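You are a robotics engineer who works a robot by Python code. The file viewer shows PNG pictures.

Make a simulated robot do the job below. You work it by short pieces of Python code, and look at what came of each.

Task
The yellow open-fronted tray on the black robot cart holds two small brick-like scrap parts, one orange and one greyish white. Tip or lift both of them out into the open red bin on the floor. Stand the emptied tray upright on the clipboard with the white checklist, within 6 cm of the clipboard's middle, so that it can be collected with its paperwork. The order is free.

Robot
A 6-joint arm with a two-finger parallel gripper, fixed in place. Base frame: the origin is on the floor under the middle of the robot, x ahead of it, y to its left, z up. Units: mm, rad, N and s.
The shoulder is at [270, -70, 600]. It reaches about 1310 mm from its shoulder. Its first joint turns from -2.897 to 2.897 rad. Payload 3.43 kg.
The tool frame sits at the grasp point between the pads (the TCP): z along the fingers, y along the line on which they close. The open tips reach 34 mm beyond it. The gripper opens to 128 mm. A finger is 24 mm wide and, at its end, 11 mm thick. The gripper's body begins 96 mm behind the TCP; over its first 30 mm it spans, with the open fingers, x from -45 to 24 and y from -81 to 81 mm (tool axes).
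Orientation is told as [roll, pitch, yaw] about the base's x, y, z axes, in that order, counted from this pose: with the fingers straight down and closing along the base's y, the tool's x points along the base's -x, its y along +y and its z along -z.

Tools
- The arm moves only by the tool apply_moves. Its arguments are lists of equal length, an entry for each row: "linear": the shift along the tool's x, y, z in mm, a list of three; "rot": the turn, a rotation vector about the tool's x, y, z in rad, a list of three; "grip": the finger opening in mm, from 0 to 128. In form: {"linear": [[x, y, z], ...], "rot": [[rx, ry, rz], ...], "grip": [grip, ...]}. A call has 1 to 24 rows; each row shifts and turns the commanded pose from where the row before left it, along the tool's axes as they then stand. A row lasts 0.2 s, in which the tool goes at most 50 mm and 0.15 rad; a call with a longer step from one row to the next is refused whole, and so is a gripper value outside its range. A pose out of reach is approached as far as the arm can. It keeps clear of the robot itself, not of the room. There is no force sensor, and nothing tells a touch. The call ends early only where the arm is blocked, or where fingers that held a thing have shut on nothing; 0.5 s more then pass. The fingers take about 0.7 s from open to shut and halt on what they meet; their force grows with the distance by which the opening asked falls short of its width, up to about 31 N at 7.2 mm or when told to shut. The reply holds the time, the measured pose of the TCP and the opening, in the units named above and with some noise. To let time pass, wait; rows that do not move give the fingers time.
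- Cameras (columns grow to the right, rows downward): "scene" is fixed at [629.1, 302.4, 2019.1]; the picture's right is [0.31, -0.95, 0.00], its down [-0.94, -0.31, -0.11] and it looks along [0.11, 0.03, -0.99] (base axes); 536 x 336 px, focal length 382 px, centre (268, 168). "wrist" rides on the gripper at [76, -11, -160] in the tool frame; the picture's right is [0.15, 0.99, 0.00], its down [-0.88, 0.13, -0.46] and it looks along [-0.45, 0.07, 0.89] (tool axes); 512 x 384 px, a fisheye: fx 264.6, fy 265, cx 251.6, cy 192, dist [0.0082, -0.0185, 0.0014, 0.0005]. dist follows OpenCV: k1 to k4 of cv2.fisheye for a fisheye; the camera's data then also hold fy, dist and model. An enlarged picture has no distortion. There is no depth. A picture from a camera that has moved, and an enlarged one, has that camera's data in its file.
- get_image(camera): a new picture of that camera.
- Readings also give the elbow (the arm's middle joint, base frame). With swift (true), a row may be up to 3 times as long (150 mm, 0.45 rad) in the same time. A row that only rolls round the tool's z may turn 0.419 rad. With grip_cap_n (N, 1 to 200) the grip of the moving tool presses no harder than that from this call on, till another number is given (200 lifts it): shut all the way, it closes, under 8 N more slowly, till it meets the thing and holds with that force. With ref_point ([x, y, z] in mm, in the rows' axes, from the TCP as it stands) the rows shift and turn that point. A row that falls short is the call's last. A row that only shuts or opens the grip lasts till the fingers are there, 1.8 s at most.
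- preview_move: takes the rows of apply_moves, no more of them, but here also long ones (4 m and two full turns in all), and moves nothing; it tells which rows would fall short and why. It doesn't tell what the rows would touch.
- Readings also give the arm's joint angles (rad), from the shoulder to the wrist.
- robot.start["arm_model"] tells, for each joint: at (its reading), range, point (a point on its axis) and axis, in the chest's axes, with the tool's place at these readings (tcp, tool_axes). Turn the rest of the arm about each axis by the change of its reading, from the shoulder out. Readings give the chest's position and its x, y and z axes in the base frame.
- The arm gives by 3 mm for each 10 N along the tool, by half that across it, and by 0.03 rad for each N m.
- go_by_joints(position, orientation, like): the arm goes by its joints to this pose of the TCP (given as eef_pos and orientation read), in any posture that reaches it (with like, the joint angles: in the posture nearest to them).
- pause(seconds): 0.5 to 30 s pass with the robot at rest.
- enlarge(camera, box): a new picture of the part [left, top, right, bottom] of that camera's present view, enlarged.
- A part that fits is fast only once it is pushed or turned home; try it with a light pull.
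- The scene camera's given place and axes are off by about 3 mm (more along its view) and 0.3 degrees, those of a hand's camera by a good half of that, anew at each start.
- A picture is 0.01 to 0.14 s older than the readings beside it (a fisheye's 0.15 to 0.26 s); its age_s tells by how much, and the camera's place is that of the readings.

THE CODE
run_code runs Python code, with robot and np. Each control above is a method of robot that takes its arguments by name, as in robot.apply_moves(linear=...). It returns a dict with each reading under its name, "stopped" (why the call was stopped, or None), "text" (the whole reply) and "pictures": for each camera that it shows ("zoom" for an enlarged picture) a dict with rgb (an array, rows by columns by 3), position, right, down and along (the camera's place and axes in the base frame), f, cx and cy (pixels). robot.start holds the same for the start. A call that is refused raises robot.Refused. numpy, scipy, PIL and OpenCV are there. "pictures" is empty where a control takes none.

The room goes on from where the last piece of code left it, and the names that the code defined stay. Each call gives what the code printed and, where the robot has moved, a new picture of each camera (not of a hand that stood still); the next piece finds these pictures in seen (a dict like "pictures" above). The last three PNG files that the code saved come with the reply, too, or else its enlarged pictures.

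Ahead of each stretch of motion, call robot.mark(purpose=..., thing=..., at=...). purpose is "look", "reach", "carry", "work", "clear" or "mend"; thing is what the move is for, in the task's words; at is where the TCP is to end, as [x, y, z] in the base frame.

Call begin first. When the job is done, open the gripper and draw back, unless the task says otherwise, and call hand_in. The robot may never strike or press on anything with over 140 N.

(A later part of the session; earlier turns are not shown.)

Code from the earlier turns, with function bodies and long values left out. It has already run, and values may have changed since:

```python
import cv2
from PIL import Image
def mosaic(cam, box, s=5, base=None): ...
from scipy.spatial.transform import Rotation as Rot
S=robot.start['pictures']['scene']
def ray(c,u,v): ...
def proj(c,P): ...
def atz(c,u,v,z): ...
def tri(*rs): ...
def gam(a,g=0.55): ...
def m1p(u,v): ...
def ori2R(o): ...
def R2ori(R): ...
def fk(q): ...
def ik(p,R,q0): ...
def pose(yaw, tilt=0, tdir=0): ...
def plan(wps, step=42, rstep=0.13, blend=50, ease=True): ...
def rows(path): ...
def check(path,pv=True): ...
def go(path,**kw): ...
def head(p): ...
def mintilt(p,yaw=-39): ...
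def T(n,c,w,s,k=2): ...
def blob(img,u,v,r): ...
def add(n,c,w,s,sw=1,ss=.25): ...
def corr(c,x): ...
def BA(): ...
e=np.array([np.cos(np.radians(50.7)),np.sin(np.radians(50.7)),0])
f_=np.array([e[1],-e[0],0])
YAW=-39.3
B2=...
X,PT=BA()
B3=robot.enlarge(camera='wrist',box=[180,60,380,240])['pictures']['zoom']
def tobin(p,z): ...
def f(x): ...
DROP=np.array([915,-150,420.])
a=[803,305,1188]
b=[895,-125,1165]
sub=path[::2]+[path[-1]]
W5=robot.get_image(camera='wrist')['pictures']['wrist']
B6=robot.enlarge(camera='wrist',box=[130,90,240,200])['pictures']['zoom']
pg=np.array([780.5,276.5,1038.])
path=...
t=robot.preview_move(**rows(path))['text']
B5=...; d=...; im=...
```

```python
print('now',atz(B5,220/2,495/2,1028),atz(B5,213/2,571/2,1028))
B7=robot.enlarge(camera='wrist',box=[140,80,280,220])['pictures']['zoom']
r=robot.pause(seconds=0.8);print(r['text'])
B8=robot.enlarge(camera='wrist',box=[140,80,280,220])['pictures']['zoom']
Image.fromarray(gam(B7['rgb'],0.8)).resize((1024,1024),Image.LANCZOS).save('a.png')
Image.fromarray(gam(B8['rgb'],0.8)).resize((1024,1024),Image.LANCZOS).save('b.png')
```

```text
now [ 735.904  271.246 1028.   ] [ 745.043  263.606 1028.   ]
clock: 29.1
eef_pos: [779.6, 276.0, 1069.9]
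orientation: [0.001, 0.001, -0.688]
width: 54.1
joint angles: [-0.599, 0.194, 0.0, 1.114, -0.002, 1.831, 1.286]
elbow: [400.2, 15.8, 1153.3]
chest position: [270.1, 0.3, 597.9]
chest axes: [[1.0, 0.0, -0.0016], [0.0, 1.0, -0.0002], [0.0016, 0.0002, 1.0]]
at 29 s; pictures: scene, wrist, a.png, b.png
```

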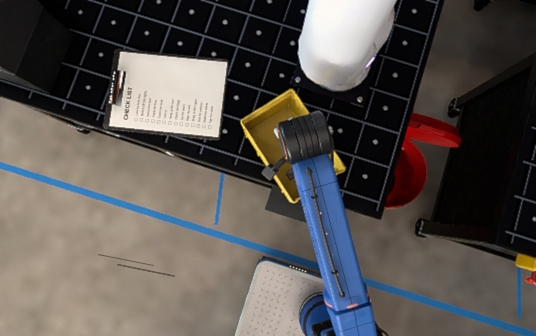

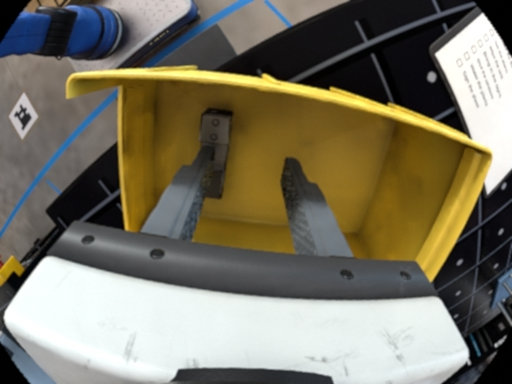

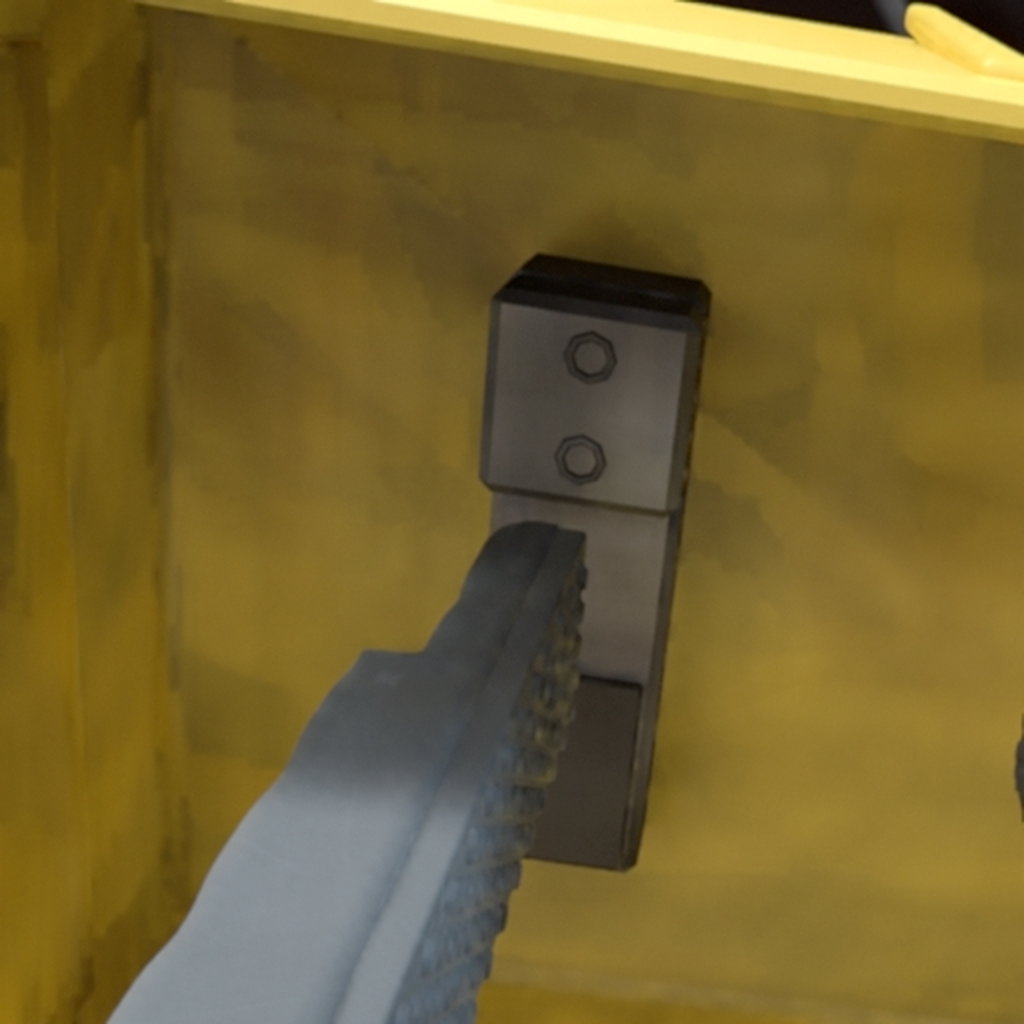

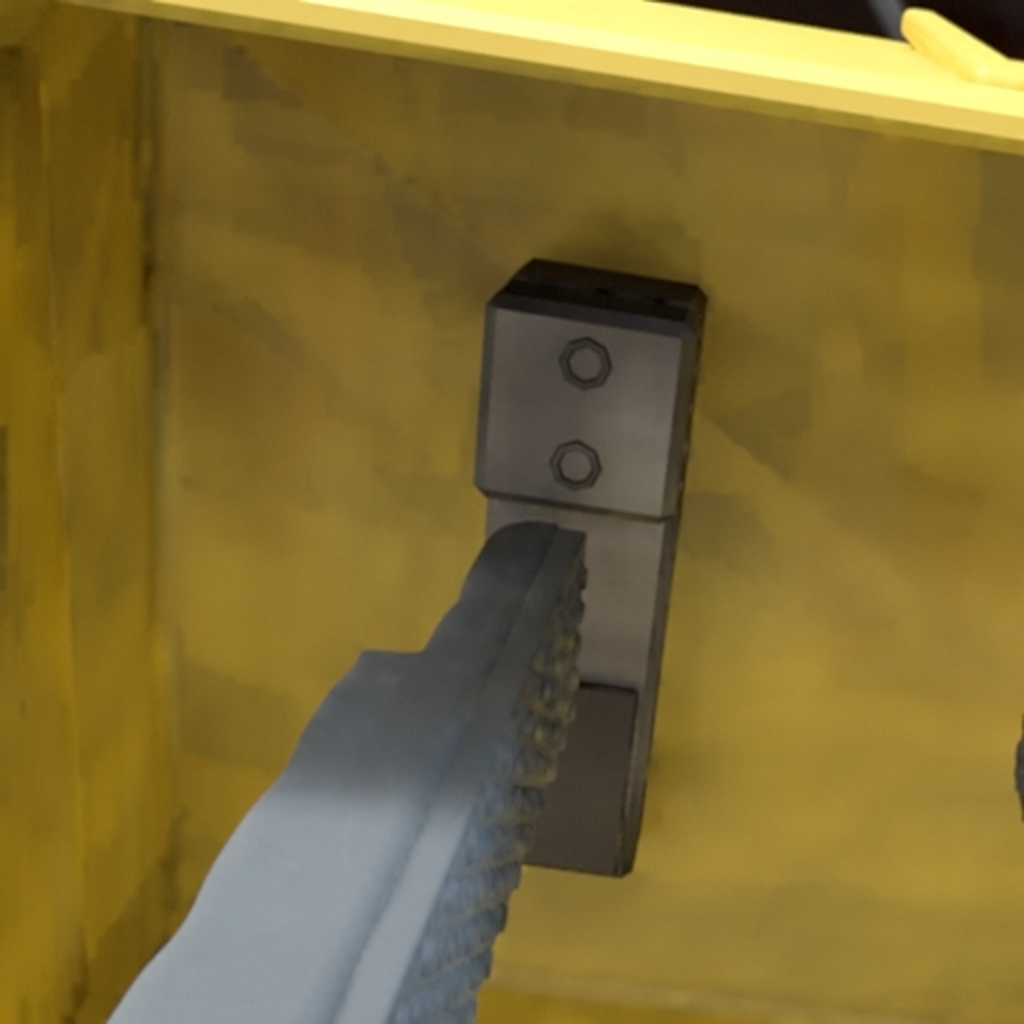

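```python
r1=atz(B8,585/2,363/2,1028);print(r1,atz(B8,576/2,465/2,1028),'front floor edge',(atz(B8,165/2,560/2,1002)-r1)@e)
pg=np.array([r1[0]+23.5,r1[1]-17.7,1038.]);print(pg)
path=plan([([*pg[:2],1069],pose(YAW),54),([*pg[:2],1062],pose(YAW),54)],blend=[4],step=17)
t=robot.preview_move(**rows(path))['text'];print(t,len(path))
if 'every row is in reach' in t:
    robot.mark(purpose='reach',thing='greyish white scrap part',at=pg.tolist())
    r=go(path)
    B5=robot.enlarge(camera='wrist',box=[180,50,360,220])['pictures']['zoom']
    im=cv2.resize(gam(B5['rgb'],.8),None,fx=2,fy=2,interpolation=cv2.INTER_CUBIC)
    for d in (-12,0,12):
        u=proj(B5,np.array([*pg[:2],1016])+d*e)[0]*2;cv2.circle(im,tuple(u.astype(int)),4,(0,255,255),-1)
    Image.fromarray(im).save('a.png')
```

```text
[ 736.256  270.415 1028.   ] [ 745.497  262.736 1028.   ] front floor edge -57.29694739531118
[ 759.756  252.715 1038.   ]
every row is in reach 4
clock: 30.2
eef_pos: [758.8, 253.7, 1063.1]
orientation: [0.001, 0.001, -0.688]
width: 54.1
joint angles: [-0.586, 0.131, 0.0, 1.211, 0.0, 1.798, 1.274]
elbow: [369.2, -2.6, 1162.4]
joints allow a turn about the tool's z of: [1.745, -4.189]
chest position: [270.1, 0.3, 597.9]
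chest axes: [[1.0, 0.0001, -0.0016], [-0.0001, 1.0, -0.0001], [0.0016, 0.0001, 1.0]]
err [-0.956  0.985  1.1  ] [ 0.001  0.    -0.002]
at 30 s; pictures: scene, wrist, a.png
```

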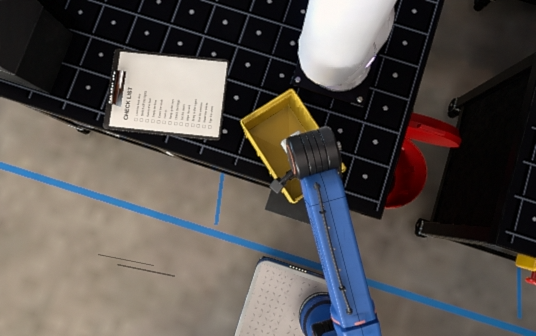

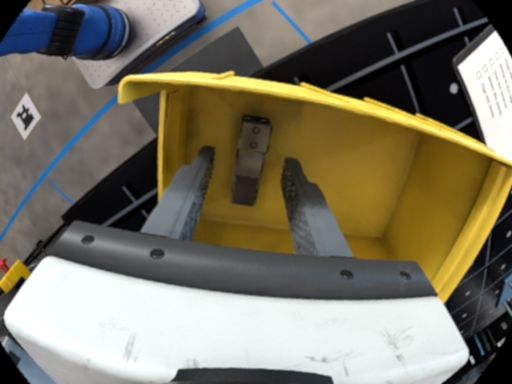

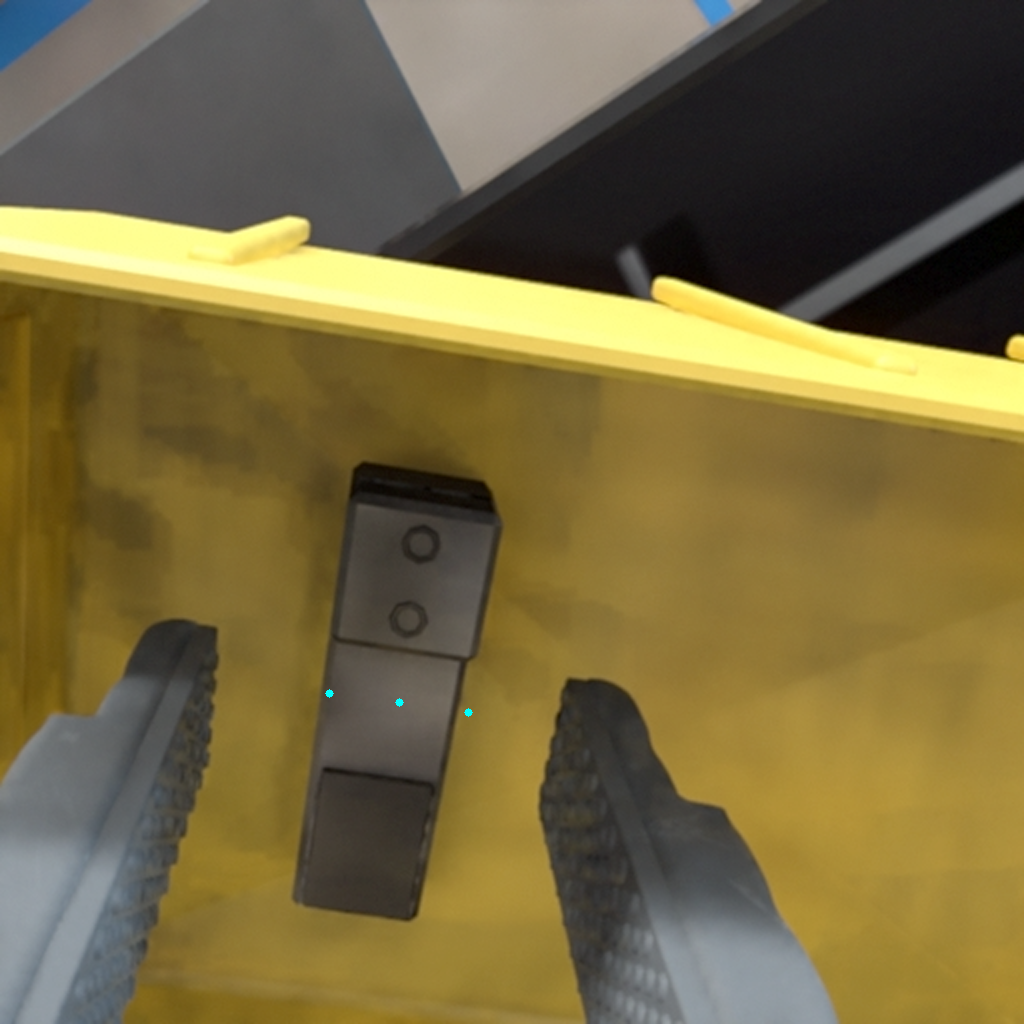

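```python
path=plan([(pg,pose(YAW),54)],step=16)+[(pg,pose(YAW),0.)]
r=go(path)
if not r['stopped'] and 20<r['width']<27:
    a=[760,248,1192];b=[895,-125,1165]
    path=plan([([*pg[:2],1105],pose(YAW),0),(a,pose(YAW,9,head(a)),0),(b,pose(YAW,8,head(b)),0),([915,-150,1020],pose(YAW),0),([915,-150,720],pose(YAW),0)],blend=[20,40,70,60],step=45)
    t=robot.preview_move(**rows(path[:24]))['text'];print(t,len(path))
    if 'every row is in reach' in t:
        robot.mark(purpose='carry',thing='greyish white scrap part',at=DROP.tolist())
        r=go(path)
```

```text
clock: 32.2
eef_pos: [758.2, 253.4, 1041.2]
orientation: [0.0, 0.003, -0.688]
width: 23.3
joint angles: [-0.585, 0.119, 0.0, 1.274, 0.0, 1.747, 1.272]
elbow: [363.9, -9.7, 1165.2]
joints allow a turn about the tool's z of: [1.745, -4.189]
chest position: [270.1, 0.3, 597.9]
chest axes: [[1.0, 0.0, -0.0016], [0.0, 1.0, -0.0001], [0.0016, 0.0001, 1.0]]
err [-1.556  0.685  3.2  ] [ 0.002  0.002 -0.002]
every row is in reach 23
clock: 37.4
eef_pos: [912.8, -150.8, 723.6]
orientation: [0.001, 0.001, -0.688]
width: 23.3
joint angles: [0.124, 0.251, 0.0, 1.756, 0.0, 1.131, 0.564]
elbow: [453.4, -92.5, 1141.8]
joints allow a turn about the tool's z of: [2.443, -3.491]
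chest position: [271.5, -0.3, 598.9]
chest axes: [[1.0, 0.0, -0.0018], [0.0, 1.0, 0.0009], [0.0018, -0.0009, 1.0]]
err [-2.2 -0.8  3.6] [ 0.001  0.    -0.002]
at 37 s; pictures: scene, wrist
```

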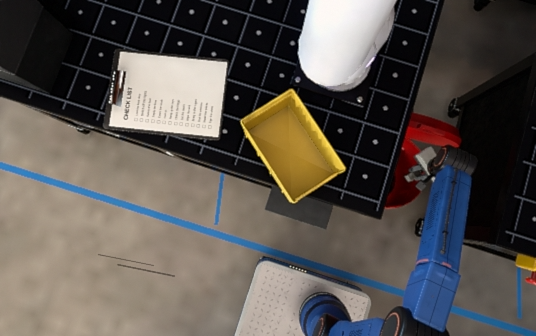

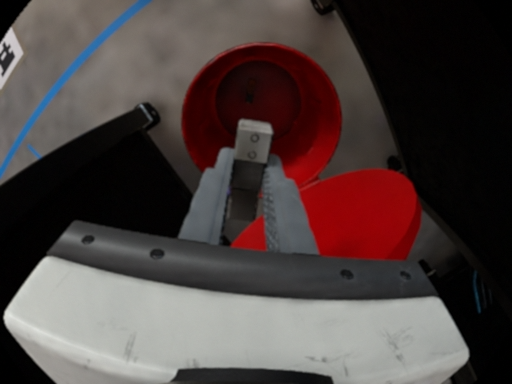

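```python
D2=np.array([926,-122,420.])
path=plan([(D2,pose(YAW),0)],step=45)
t=robot.preview_move(**rows(path))['text'];print(t,len(path))
if 'every row is in reach' in t:
    robot.mark(purpose='carry',thing='greyish white scrap part',at=D2.tolist())
    r=go(path)
    if not r['stopped'] and np.linalg.norm(np.array(r['eef_pos'])-D2)<10:
        robot.mark(purpose='clear',thing='greyish white scrap part',at=D2.tolist())
        r=go([(D2,pose(YAW),50.)])
z=robot.enlarge(camera='wrist',box=[180,40,320,180])['pictures']['zoom']
Image.fromarray(gam(z['rgb'],0.6)).save('a.png')
m2=mosaic('scene',[85,30,365,215],5);Image.fromarray(m2).save('b.png')
```

```text
every row is in reach 9
clock: 39.8
eef_pos: [925.8, -124.0, 422.3]
orientation: [0.001, 0.001, -0.688]
width: 23.3
joint angles: [0.082, 0.571, 0.0, 1.983, 0.0, 0.585, 0.606]
elbow: [615.8, -97.6, 1058.0]
joints allow a turn about the tool's z of: [2.269, -3.491]
chest position: [271.6, -0.3, 598.9]
chest axes: [[1.0, 0.0, -0.002], [0.0, 1.0, 0.0009], [0.002, -0.0009, 1.0]]
err [-0.2 -2.   2.3] [ 0.001  0.    -0.002]
clock: 40.5
eef_pos: [925.4, -124.1, 422.1]
orientation: [0.001, 0.001, -0.688]
width: 50.0
joint angles: [0.082, 0.571, 0.0, 1.983, 0.002, 0.585, 0.604]
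elbow: [615.8, -97.6, 1058.0]
joints allow a turn about the tool's z of: [2.269, -3.491]
chest position: [271.6, -0.3, 598.9]
chest axes: [[1.0, 0.0, -0.002], [0.0, 1.0, 0.0009], [0.002, -0.0009, 1.0]]
err [-0.6 -2.1  2.1] [ 0.001  0.    -0.002]
at 41 s; pictures: scene, wrist, a.png, b.png
```

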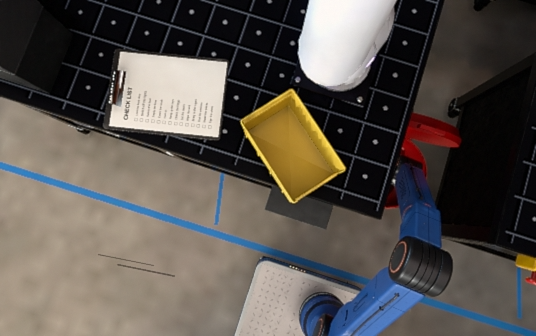

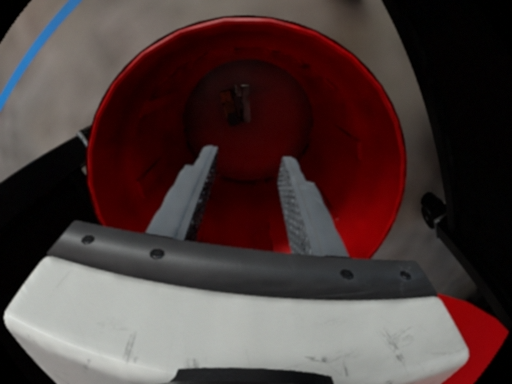

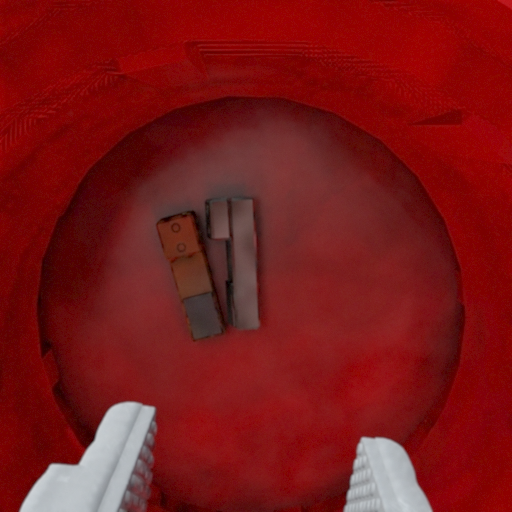

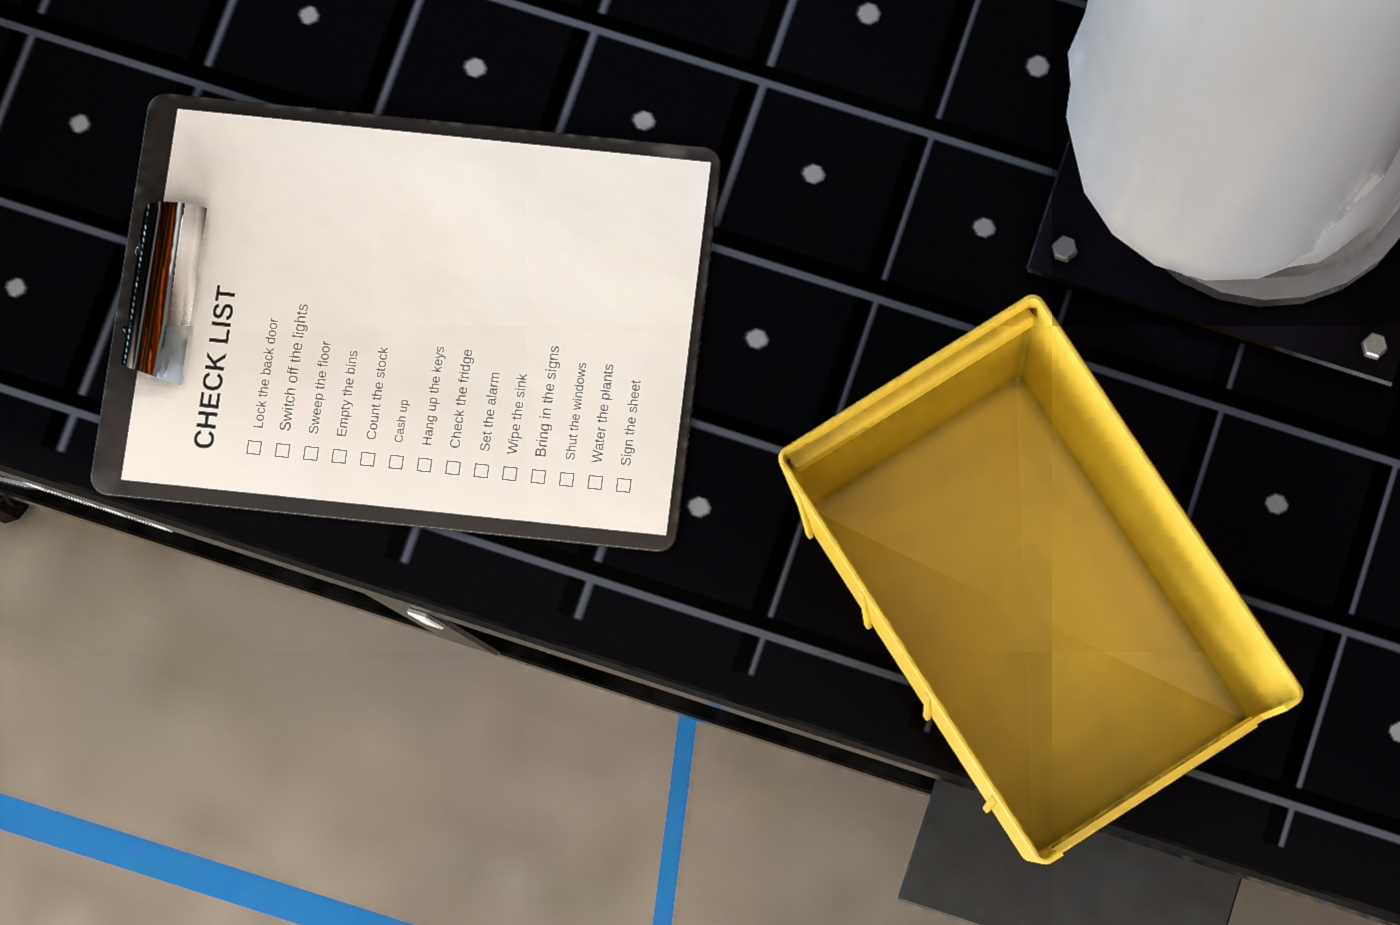

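```python
# rib positions along the wall, from two wrist views
for n,rs in [('rib2 top',[ray(B3,790/2,320/2),ray(B2,524/2,452/2),ray(B5,912/2,366/2)]),('rib2 bot',[ray(B3,548/2,235/2),ray(B2,412/2,417/2),ray(B5,662/2,288/2)]),('rib3 top',[ray(B2,962/2,522/2),ray(W5,833/3,250/3)]),('rib3 bot',[ray(B3,910/2,295/2),ray(B2,672/2,461/2),ray(W5,789/3,226/3)])]:
    p,err=tri(*rs);print(n,p,err,'e',p@e,'f',p@f_)
for c,uv in [(B3,(500,322)),(B2,(500,460)),(B5,(500,335))]:
    print([round(atz(c,uv[0]/2,uv[1]/2,zz)@f_,1) for zz in (1115,1120,1125)])
print('ends',PT['rBL']@e,PT['rFL']@e)
def m2p(u,v): return 85+u/5,30+v/5
for nm,c in (('raw',S),('corr',corr(S,X))):
    cb=np.array([atz(c,*m2p(u,v),1000) for u,v in [(151,92),(722,149),(674,553),(88,493)]]);d=cb[0]+cb[3]-cb[1]-cb[2]
    tr=np.array([atz(c,*m2p(u,v),1120) for u,v in [(1036,290),(1307,696),(1038,869),(776,453)]]);d2=tr[0]+tr[3]-tr[1]-tr[2]
    print(nm,cb.mean(0),np.degrees(np.arctan2(d[1],d[0])),tr.mean(0),np.degrees(np.arctan2(d2[1],d2[0])),tr@e,tr@f_)
```

```text
rib2 top [ 724.549  320.368 1116.674] [0.4, 1.0, 0.9] e 706.828755649238 f 357.7699568155172
rib2 bot [ 725.807  320.06  1007.22 ] [0.1, 0.8, 0.8] e 707.3875500669159 f 358.93901462112996
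rib3 top [ 765.048  367.435 1101.766] [0.0, 0.0] e 768.9027804941143 f 359.2987519644867
rib3 bot [ 763.608  365.223 1003.46 ] [0.8, 1.1, 0.4] e 766.2783487358753 f 359.58534686228654
[np.float64(360.9), np.float64(360.4), np.float64(359.8)]
[np.float64(360.0), np.float64(359.8), np.float64(359.6)]
[np.float64(359.4), np.float64(359.0), np.float64(358.6)]
ends 842.5926797057175 609.984483707259
raw [ 846.444  666.455 1000.   ] 102.21837608699238 [ 796.648  295.275 1120.   ] 50.4659283808162 [850.974 615.359 615.485 850.492] [504.636 504.957 352.995 355.239]
corr [ 840.781  659.542 1000.   ] 102.48324995316356 [ 792.887  289.2   1120.   ] 50.68923894922879 [844.432 608.179 607.904 843.461] [505.314 506.718 354.025 355.517]
at 41 s; pictures: none, as the robot has not moved
```

```python
G=732*e+360.3*f_+np.array([0,0,1105.])
RG=Rot.from_rotvec(-e*np.radians(1.5)).as_matrix()@pose(50.7,41,50.7)
print(G,RG[:,2],RG[:,2]@f_)
TC=np.array([795.5,289.5,0]);u_=np.array([np.cos(np.radians(102.4)),np.sin(np.radians(102.4)),0])
CB=np.array([843.5,661,0]);RZ=Rot.from_euler('z',np.radians(51.7)).as_matrix()
F=CB-18*u_+RZ@(G-TC)+[0,0,4];RF=RZ@RG;print(F)
for dz in (0,25,35):
    q,err=ik(F+[0,0,dz],RF,[-.8,.6,0,.4,0.5,1.6,0]);print(q,err,fk(q)[2][3])
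PRE=G-100*RG[:,2]
b=[865,-100,1150]
path=plan([([915,-135,800],pose(YAW),50),([905,-135,1010],pose(-20,6,0),48),(b,pose(-3,14,10),46),(PRE,RG,40)],blend=[50,60,70],step=49,rstep=.14)
check(path,pv=False);print(len(path))
t=robot.preview_move(**rows(path[4:]))['text'];print(t)
```

```text
[ 742.449  338.244 1105.   ] [ 0.431  0.495 -0.754] 0.019755993668948098
[ 776.233  631.998 1109.   ]
[-0.788  0.526  0.     0.658  0.573  1.512 -0.911] 4.910785549107544e-13 [ 500.245  162.092 1072.704]
[-0.788  0.582  0.     0.498  0.572  1.599 -0.855] 1.8320116649737967e-13 [ 518.415  180.343 1053.839]
[-0.788  0.618  0.     0.405  0.574  1.647 -0.823] 1.434623609584427e-13 [ 529.781  191.758 1040.865]
[ 925. -123.  447.] [ 0.    0.   -0.69] 50 [ 0.08  0.55  1.97 -0.    0.63  0.6 ] 0.0 elbow [ 604.  -97. 1066.]
[ 924. -125.  495.] [ 0.    0.   -0.69] 50 [ 0.08  0.48  1.95 -0.    0.71  0.6 ] 0.0 elbow [ 574.  -95. 1087.]
[ 922. -126.  543.] [ 0.    0.   -0.69] 50 [ 0.09  0.42  1.92 -0.    0.79  0.6 ] 0.0 elbow [ 544.  -93. 1104.]
[ 921. -128.  592.] [ 0.    0.   -0.69] 50 [ 0.09  0.37  1.89 -0.    0.88  0.6 ] 0.0 elbow [ 518.  -91. 1118.]
[ 920. -130.  640.] [ 0.    0.   -0.69] 50 [ 0.09  0.32  1.85 -0.    0.97  0.59] 0.0 elbow [ 493.  -90. 1129.]
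[ 918. -131.  689.] [ 0.    0.   -0.69] 50 [ 0.1   0.28  1.79 -0.    1.06  0.59] 0.0 elbow [ 472.  -88. 1137.]
[ 917. -133.  737.] [ 0.    0.   -0.69] 50 [ 0.1   0.25  1.73 -0.    1.16  0.59] 0.0 elbow [ 455.  -87. 1144.]
[ 915. -134.  785.] [ 0.    0.   -0.69] 50 [ 0.1   0.23  1.67 -0.    1.25  0.59] 0.0 elbow [ 441.  -86. 1148.]
[ 913. -135.  834.] [ 0.01 -0.01 -0.63] 50 [ 0.1   0.2   1.6  -0.    1.32  0.53] 0.0 elbow [ 427.  -85. 1152.]
[ 911. -135.  882.] [ 0.02 -0.04 -0.55] 49 [ 0.1   0.18  1.53 -0.    1.39  0.45] 0.0 elbow [ 414.  -84. 1156.]
[ 909. -135.  930.] [ 0.03 -0.06 -0.48] 49 [0.1  0.16 1.45 0.   1.46 0.37] 0.0 elbow [ 406.  -83. 1158.]
[ 906. -134.  979.] [ 0.03 -0.08 -0.4 ] 48 [0.1  0.15 1.37 0.01 1.53 0.29] 0.0 elbow [ 401.  -83. 1159.]
[ 899. -129. 1026.] [ 0.04 -0.11 -0.32] 48 [0.1  0.14 1.28 0.02 1.6  0.21] 0.0 elbow [ 395.  -82. 1161.]
[ 887. -119. 1072.] [ 0.05 -0.16 -0.22] 47 [0.09 0.12 1.21 0.03 1.64 0.13] 0.0 elbow [ 384.  -80. 1163.]
[ 873. -104. 1116.] [ 0.06 -0.21 -0.12] 46 [0.08 0.1  1.15 0.05 1.68 0.05] 0.0 elbow [ 372.  -77. 1165.]
[ 854.  -72. 1146.] [ 0.06 -0.27 -0.01] 46 [ 0.04  0.06  1.14  0.07  1.68 -0.02] 0.0 elbow [ 350.  -72. 1169.]
[ 835.  -29. 1156.] [ 0.08 -0.33  0.1 ] 45 [-0.03  0.01  1.19  0.1   1.62 -0.07] 0.0 elbow [ 320.  -68. 1172.]
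[ 816.   15. 1159.] [ 0.08 -0.38  0.2 ] 44 [-0.1  -0.04  1.24  0.12  1.56 -0.1 ] 0.0 elbow [ 291.  -67. 1174.]
[ 797.   60. 1163.] [ 0.08 -0.44  0.3 ] 44 [-0.18 -0.08  1.29  0.14  1.5  -0.13] 0.0 elbow [ 268.  -69. 1174.]
[ 778.  104. 1166.] [ 0.08 -0.5   0.41] 43 [-0.26 -0.12  1.33  0.15  1.45 -0.15] 0.0 elbow [ 249.  -75. 1174.]
[ 759.  149. 1169.] [ 0.06 -0.55  0.52] 42 [-0.35 -0.14  1.36  0.16  1.39 -0.18] 0.0 elbow [ 236.  -81. 1173.]
[ 740.  193. 1173.] [ 0.04 -0.61  0.64] 41 [-0.44 -0.16  1.39  0.16  1.32 -0.21] 0.0 elbow [ 229.  -88. 1173.]
[ 721.  238. 1176.] [ 0.01 -0.66  0.76] 41 [-0.53 -0.17  1.4   0.16  1.26 -0.23] 0.0 elbow [ 226.  -95. 1172.]
[ 707.  271. 1179.] [-0.02 -0.7   0.85] 40 [-0.59 -0.17  1.41  0.16  1.22 -0.26] 0.0 elbow [ 227.  -98. 1172.]
[ 699.  289. 1180.] [-0.03 -0.72  0.91] 40 [-0.63 -0.17  1.41  0.16  1.2  -0.27] 0.0 elbow [ 229.  -99. 1172.]
25
every row is in reach
at 41 s; pictures: scene, wrist
```

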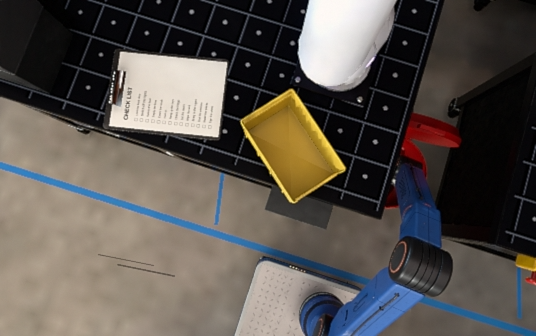

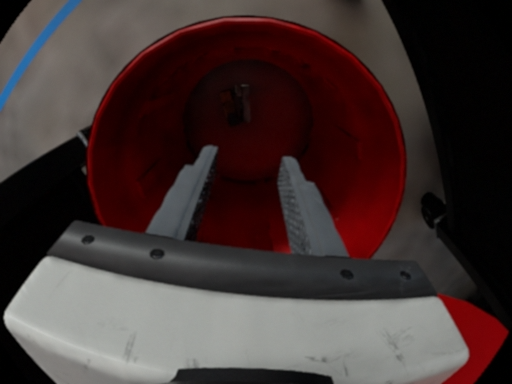

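```python
b=[845,-70,1165]
wps=[([905,-130,800],pose(YAW),50),([885,-125,1010],pose(-20,6,0),48),(b,pose(-1,15,10),46),(PRE,RG,40)]
path=plan(wps,blend=[50,60,85],step=49.8,rstep=.145)
rw=rows(path);print(len(path),max(np.linalg.norm(rw['linear'],axis=1)),max(np.linalg.norm(rw['rot'],axis=1)));print([p[0].round().tolist() for p in path[10:]])
t=robot.preview_move(**rows(path[-24:]))['text'];print(t)
if 'every row is in reach' in t and len(path)<=24:
    robot.mark(purpose='reach',thing='yellow tray',at=G.tolist())
    r=go(path)
    W9=robot.get_image(camera='wrist')['pictures']['wrist']
    im=cv2.resize(gam(W9['rgb'],.8),None,fx=3,fy=3,interpolation=cv2.INTER_CUBIC)
    for ee in range(612,850,20):
        u=proj(W9,ee*e+360*f_+[0,0,1120])[0]*3;cv2.circle(im,tuple(u.astype(int)),3,(0,0,255),-1)
    Image.fromarray(im).save('a.png')
```

```text
25 47.7224193407168 0.1354214344618085
[[893.0, -127.0, 922.0], [889.0, -125.0, 970.0], [882.0, -119.0, 1016.0], [872.0, -107.0, 1061.0], [860.0, -90.0, 1105.0], [845.0, -64.0, 1141.0], [828.0, -27.0, 1162.0], [810.0, 17.0, 1169.0], [792.0, 61.0, 1171.0], [774.0, 105.0, 1173.0], [756.0, 150.0, 1174.0], [738.0, 194.0, 1176.0], [720.0, 238.0, 1178.0], [707.0, 271.0, 1180.0], [699.0, 289.0, 1180.0]]
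every row is in reach
at 41 s; pictures: scene, wrist
```

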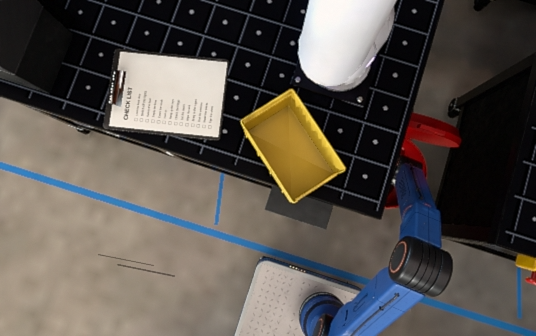

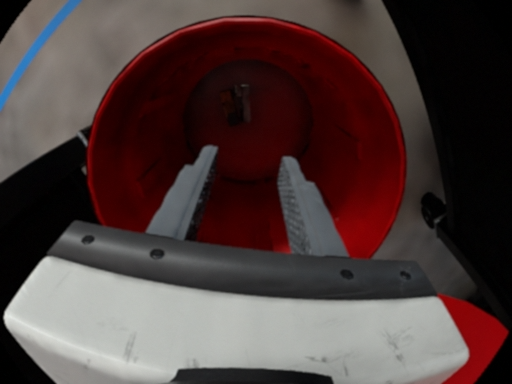

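```python
fine=plan(wps,blend=[50,60,85],step=1,rstep=1,ease=False)
w=np.ones(24);w[0]=.62;w[-1]=.45;w[-2]=.9
path=[fine[int(round(c*len(fine)))-1] for c in np.cumsum(w)/w.sum()]
rw=rows(path);ml=max(np.linalg.norm(rw['linear'],axis=1));mr=max(np.linalg.norm(rw['rot'],axis=1));print(len(path),ml,mr)
t=robot.preview_move(**rw)['text'];print(t)
if 'every row is in reach' in t and ml<=50 and mr<=.15:
    robot.mark(purpose='reach',thing='yellow tray',at=G.tolist())
    r=go(path)
    W9=robot.get_image(camera='wrist')['pictures']['wrist']
    im=cv2.resize(gam(W9['rgb'],.8),None,fx=3,fy=3,interpolation=cv2.INTER_CUBIC)
    for ee in range(612,850,20):
        u=proj(W9,ee*e+360*f_+[0,0,1120])[0]*3;cv2.circle(im,tuple(u.astype(int)),3,(0,0,255),-1)
    Image.fromarray(im).save('a.png')
```

```text
24 49.99751438196806 0.14269409818276693
every row is in reach
clock: 46.1
eef_pos: [698.8, 288.2, 1182.2]
orientation: [-0.041, -0.713, 0.905]
width: 40.8
joint angles: [-0.641, -0.168, 0.0, 1.405, 0.141, 1.201, -0.253]
elbow: [231.5, -102.6, 1170.8]
joints allow a turn about the tool's z of: [3.142, -2.618]
chest position: [271.2, -0.0, 599.0]
chest axes: [[1.0, -0.0001, -0.0013], [0.0001, 1.0, 0.0003], [0.0013, -0.0003, 1.0]]
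err [-0.567 -0.527  1.755] [-0.005 -0.002 -0.007]
at 46 s; pictures: scene, wrist, a.png
```

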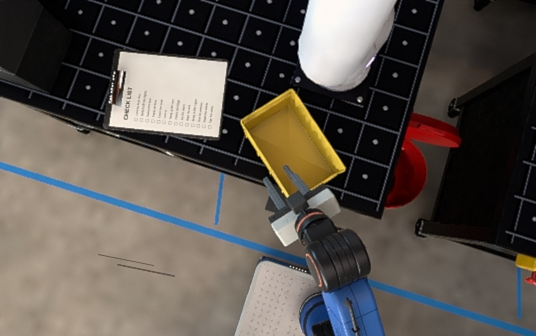

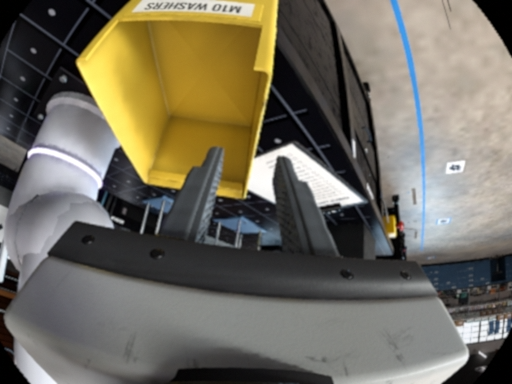

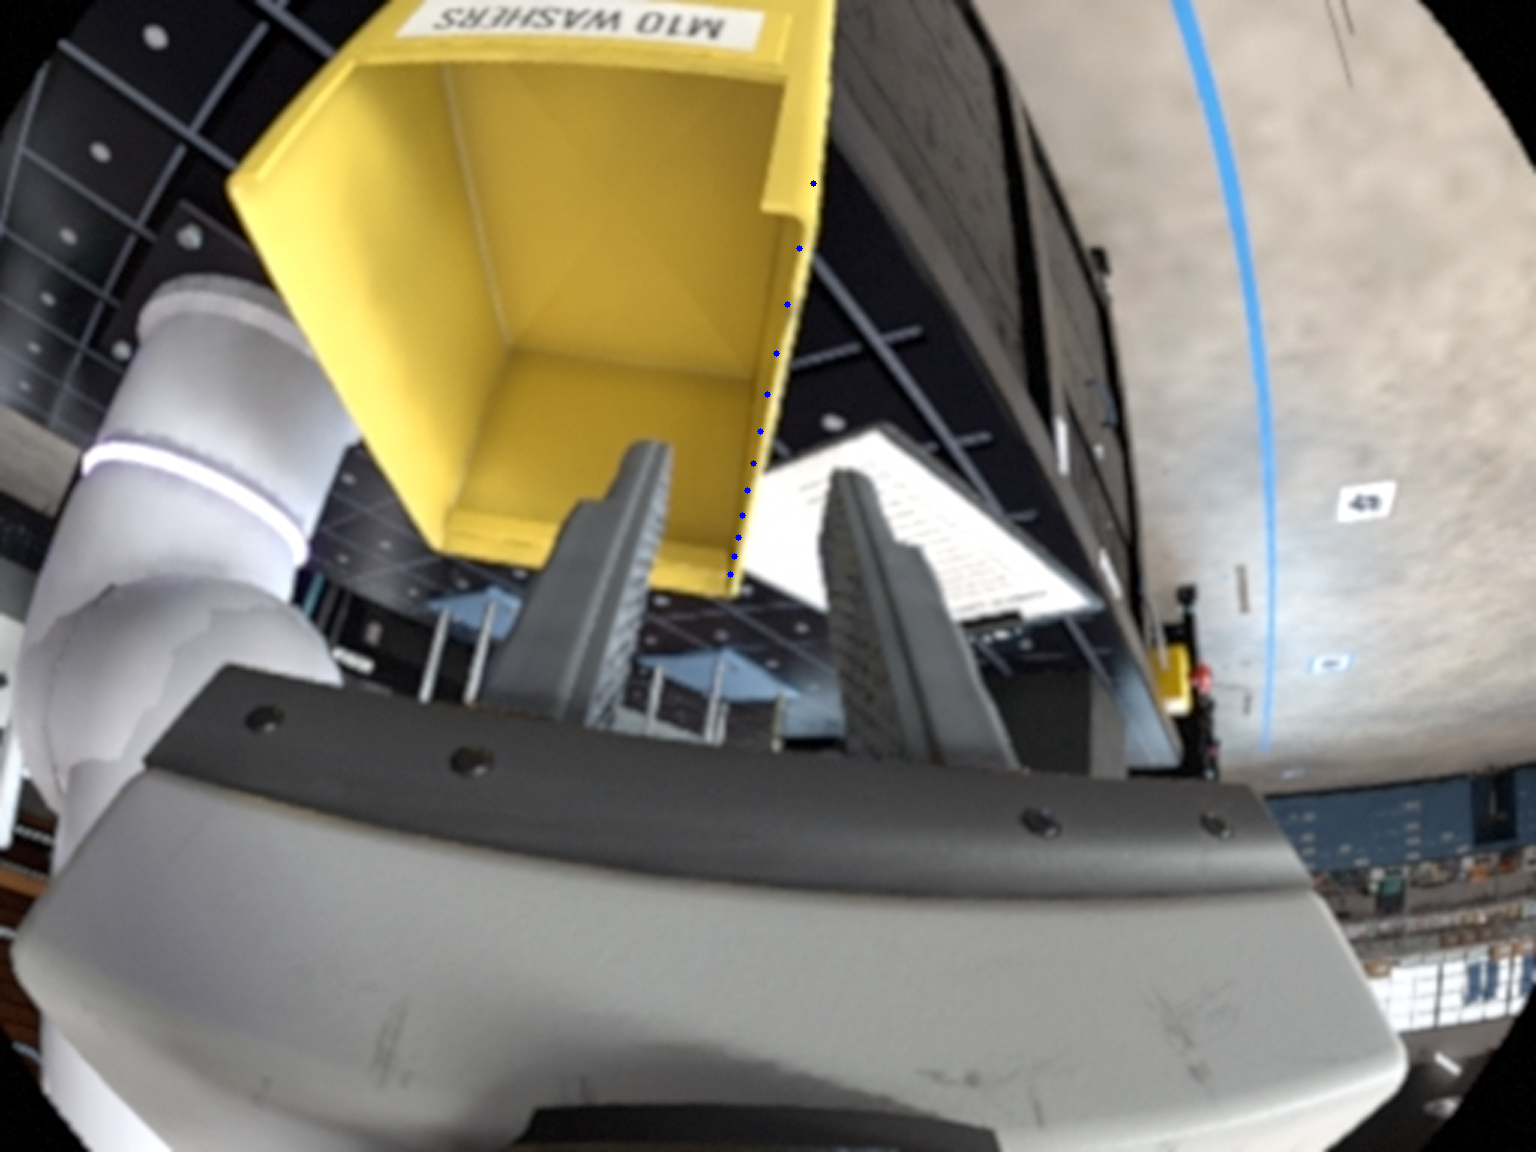

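```python
G=732*e+359.8*f_+np.array([0,0,1104.])
path=plan([(G,RG,36)],step=28)
robot.mark(purpose='reach',thing='yellow tray',at=G.tolist())
r=go(path)
```

```text
clock: 47.6
eef_pos: [740.8, 337.7, 1104.0]
orientation: [-0.038, -0.715, 0.907]
width: 37.7
joint angles: [-0.668, -0.103, 0.0, 1.515, 0.14, 1.025, -0.255]
elbow: [260.9, -78.0, 1176.1]
joints allow a turn about the tool's z of: [3.142, -2.618]
chest position: [271.2, 0.1, 599.0]
chest axes: [[1.0, -0.0001, -0.0014], [0.0001, 1.0, 0.0002], [0.0014, -0.0002, 1.0]]
err [-1.263 -0.861  0.   ] [-0.002 -0.002 -0.003]
at 48 s; pictures: scene, wrist
```

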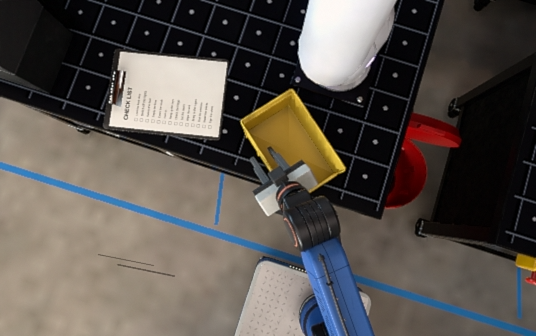

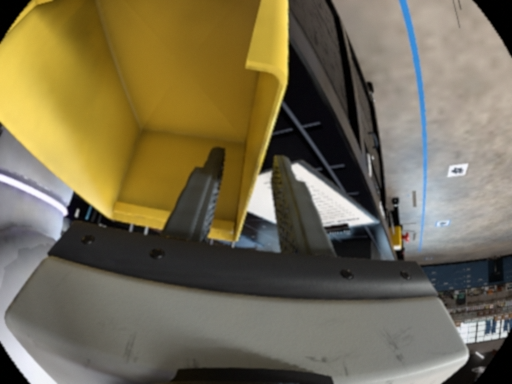

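```python
Wa=robot.get_image(camera='wrist')['pictures']['wrist']
r=go([(G,RG,0.)]);RGm=r
Wb=robot.get_image(camera='wrist')['pictures']['wrist']
if not r['stopped'] and r['width']<14:
    robot.mark(purpose='carry',thing='yellow tray',at=F.tolist())
    L=G+[0,6,30]
    r=go(plan([(L,RG,0)],step=16))
    Wc=robot.get_image(camera='wrist')['pictures']['wrist']
    Image.fromarray(np.hstack([Wa['rgb'],Wb['rgb'],Wc['rgb']])).save('a.png')
```

```text
clock: 48.3
eef_pos: [741.9, 340.1, 1104.0]
orientation: [-0.033, -0.716, 0.905]
width: 2.9
joint angles: [-0.667, -0.101, 0.0, 1.511, 0.143, 1.028, -0.257]
elbow: [257.6, -77.2, 1174.8]
joints allow a turn about the tool's z of: [3.142, -2.618]
chest position: [271.2, 0.1, 599.0]
chest axes: [[1.0, 0.0, -0.0014], [0.0, 1.0, 0.0001], [0.0014, -0.0001, 1.0]]
err [-0.163  1.539  0.   ] [ 0.001  0.001 -0.002]
clock: 49.8
eef_pos: [740.0, 342.7, 1136.1]
orientation: [-0.037, -0.715, 0.906]
width: 2.9
joint angles: [-0.679, -0.08, 0.0, 1.426, 0.126, 1.091, -0.23]
elbow: [268.2, -67.4, 1173.2]
joints allow a turn about the tool's z of: [3.142, -2.793]
chest position: [271.3, 0.2, 599.0]
chest axes: [[1.0, 0.0, -0.0015], [0.0, 1.0, 0.0001], [0.0015, -0.0001, 1.0]]
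err [-2.063 -1.861  2.1  ] [-0.001 -0.001 -0.003]
at 50 s; pictures: scene, wrist, a.png
```

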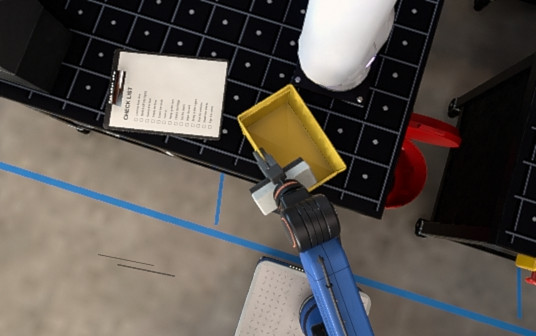

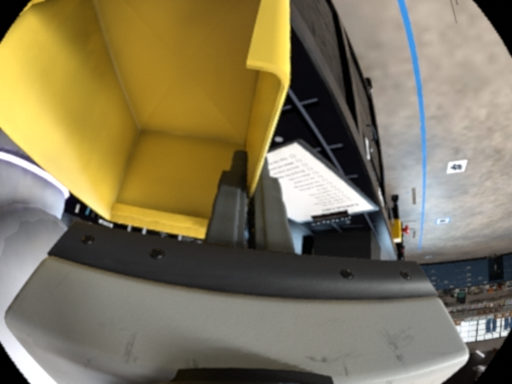

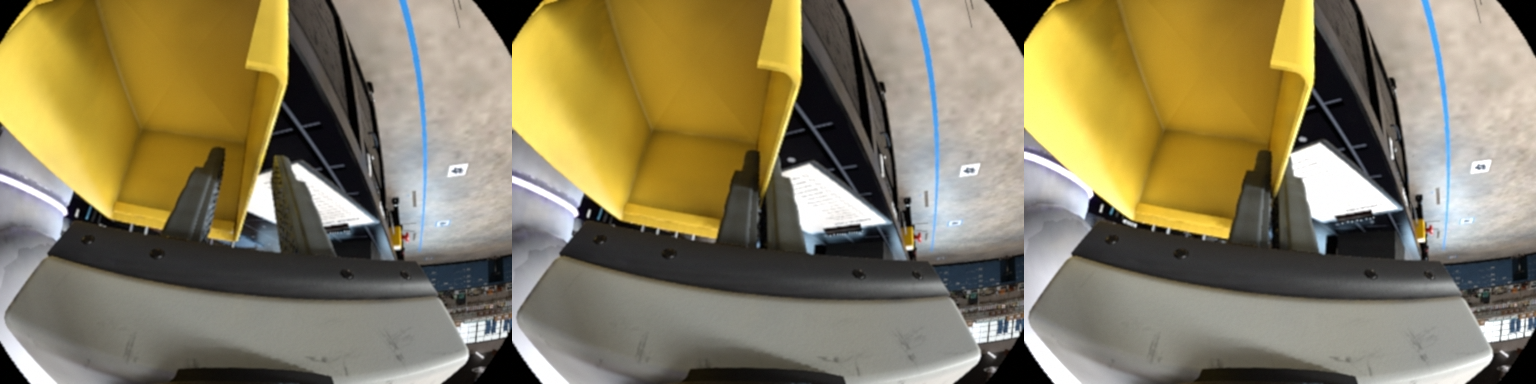

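```python
F=CB-18*u_+RZ@(G-TC)+[0,0,3]
path=plan([(F+[0,0,22],RF,0)],step=30,rstep=.09)
check(path,pv=False)
t=robot.preview_move(**rows(path))['text'];print(t)
if 'every row is in reach' in t:
    robot.mark(purpose='carry',thing='yellow tray',at=F.tolist())
    r=go(path)
    m3=mosaic('scene',[85,30,265,175],5);Image.fromarray(m3).save('b.png')
```

```text
[ 744.  359. 1134.] [-0.03 -0.72  0.95] 0 [-0.68 -0.06  1.41  0.16  1.09 -0.29] 0.0 elbow [ 278.  -63. 1174.]
[ 747.  386. 1133.] [-0.03 -0.72  1.04] 0 [-0.69 -0.02  1.37  0.22  1.1  -0.37] 0.0 elbow [ 296.  -48. 1173.]
[ 750.  413. 1133.] [-0.03 -0.72  1.12] 0 [-0.7   0.02  1.33  0.27  1.12 -0.44] 0.0 elbow [ 315.  -32. 1171.]
[ 753.  440. 1132.] [-0.03 -0.72  1.21] 0 [-0.71  0.07  1.27  0.31  1.15 -0.52] 0.0 elbow [ 334.  -14. 1168.]
[ 756.  467. 1132.] [-0.03 -0.72  1.29] 0 [-0.72  0.12  1.22  0.36  1.18 -0.59] 0.0 elbow [ 354.    5. 1163.]
[ 760.  494. 1131.] [-0.03 -0.72  1.38] 0 [-0.73  0.17  1.15  0.4   1.22 -0.65] 0.0 elbow [ 376.   26. 1157.]
[ 763.  520. 1131.] [-0.03 -0.72  1.46] 0 [-0.74  0.23  1.07  0.44  1.27 -0.71] 0.0 elbow [ 398.   48. 1147.]
[ 766.  547. 1130.] [-0.03 -0.72  1.54] 0 [-0.75  0.29  0.98  0.47  1.32 -0.77] 0.0 elbow [ 422.   73. 1135.]
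[ 769.  574. 1130.] [-0.03 -0.72  1.63] 0 [-0.76  0.36  0.88  0.51  1.39 -0.81] 0.0 elbow [ 447.  100. 1120.]
[ 772.  601. 1130.] [-0.03 -0.72  1.71] 0 [-0.77  0.44  0.75  0.54  1.46 -0.85] 0.0 elbow [ 475.  131. 1098.]
[ 774.  621. 1129.] [-0.03 -0.72  1.78] 0 [-0.78  0.52  0.63  0.56  1.53 -0.87] 0.0 elbow [ 498.  158. 1075.]
[ 776.  632. 1129.] [-0.03 -0.72  1.81] 0 [-0.79  0.57  0.54  0.57  1.58 -0.87] 0.0 elbow [ 513.  175. 1059.]
every row is in reach
clock: 53.3
eef_pos: [776.0, 630.9, 1131.0]
orientation: [-0.035, -0.71, 1.806]
width: 2.9
joint angles: [-0.791, 0.567, 0.0, 0.522, 0.564, 1.588, -0.855]
elbow: [511.7, 176.4, 1056.6]
joints allow a turn about the tool's z of: [3.84, -2.094]
chest position: [271.0, 0.6, 598.7]
chest axes: [[1.0, 0.0001, -0.0019], [-0.0001, 1.0, -0.0013], [0.0019, 0.0013, 1.0]]
err [ 0.256 -0.99   2.   ] [-0.005 -0.001 -0.004]
at 53 s; pictures: scene, wrist, b.png
```

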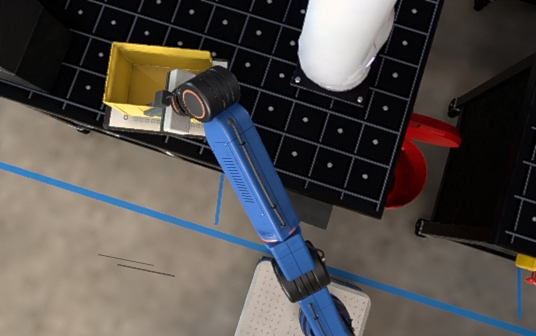

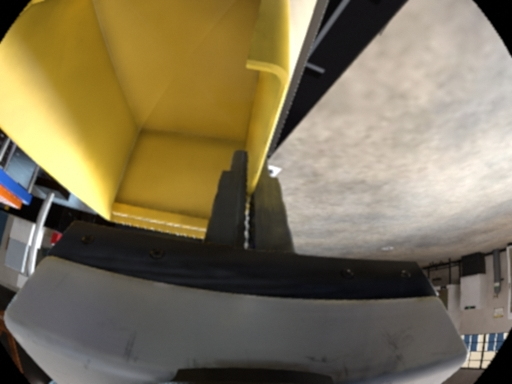

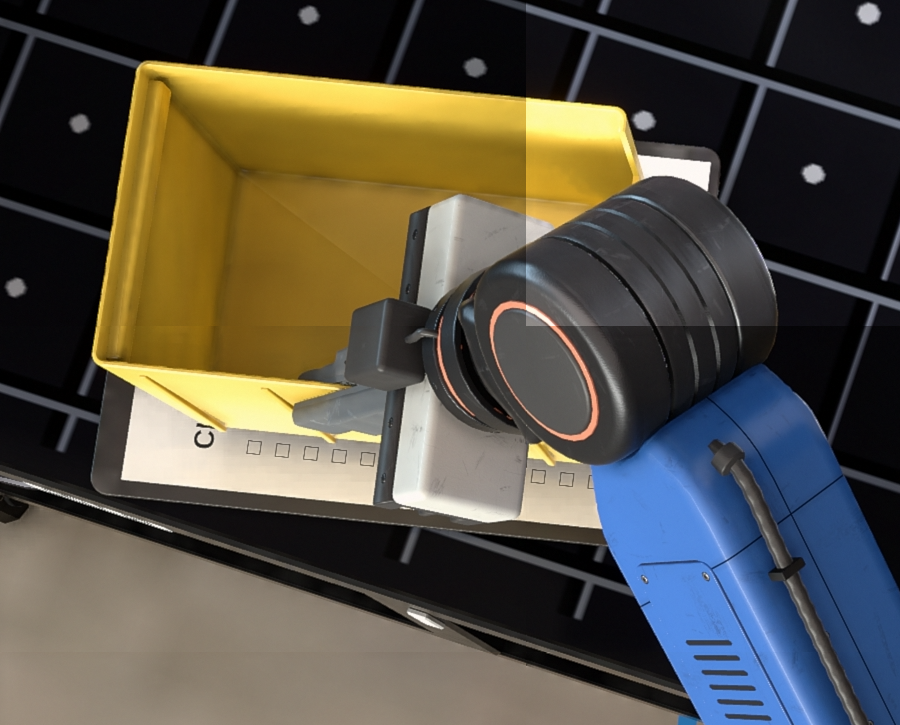

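```python
fc=atz(S,*m2p(238,170),1029);cl=atz(S,*m2p(207,207),1004);gap=(cl-fc)@u_;print('inner floor corner to clip',gap)
shift=max(0,18-gap);print(shift)
F2=F-shift*u_+[0,0,-2.]
robot.mark(purpose='carry',thing='yellow tray',at=F2.tolist())
Wd=robot.get_image(camera='wrist')['pictures']['wrist']
r=go(plan([(F2,RF,0)],step=9))
We=robot.get_image(camera='wrist')['pictures']['wrist']
Image.fromarray(np.hstack([Wb['rgb'],Wd['rgb'],We['rgb']])).save('a.png')
Image.fromarray(mosaic('scene',[85,30,265,175],5)).save('b.png')
```

```text
inner floor corner to clip 24.207688436042783
0
clock: 54.4
eef_pos: [776.8, 630.9, 1108.4]
orientation: [-0.04, -0.716, 1.807]
width: 2.9
joint angles: [-0.789, 0.515, 0.0, 0.67, 0.569, 1.503, -0.909]
elbow: [497.2, 158.2, 1075.7]
joints allow a turn about the tool's z of: [3.84, -2.094]
chest position: [270.8, 0.4, 598.7]
chest axes: [[1.0, 0.0, -0.0017], [0.0, 1.0, -0.001], [0.0017, 0.001, 1.0]]
err [ 1.056 -0.99   3.4  ] [ 0.002 -0.004 -0.006]
at 54 s; pictures: scene, wrist, a.png, b.png
```

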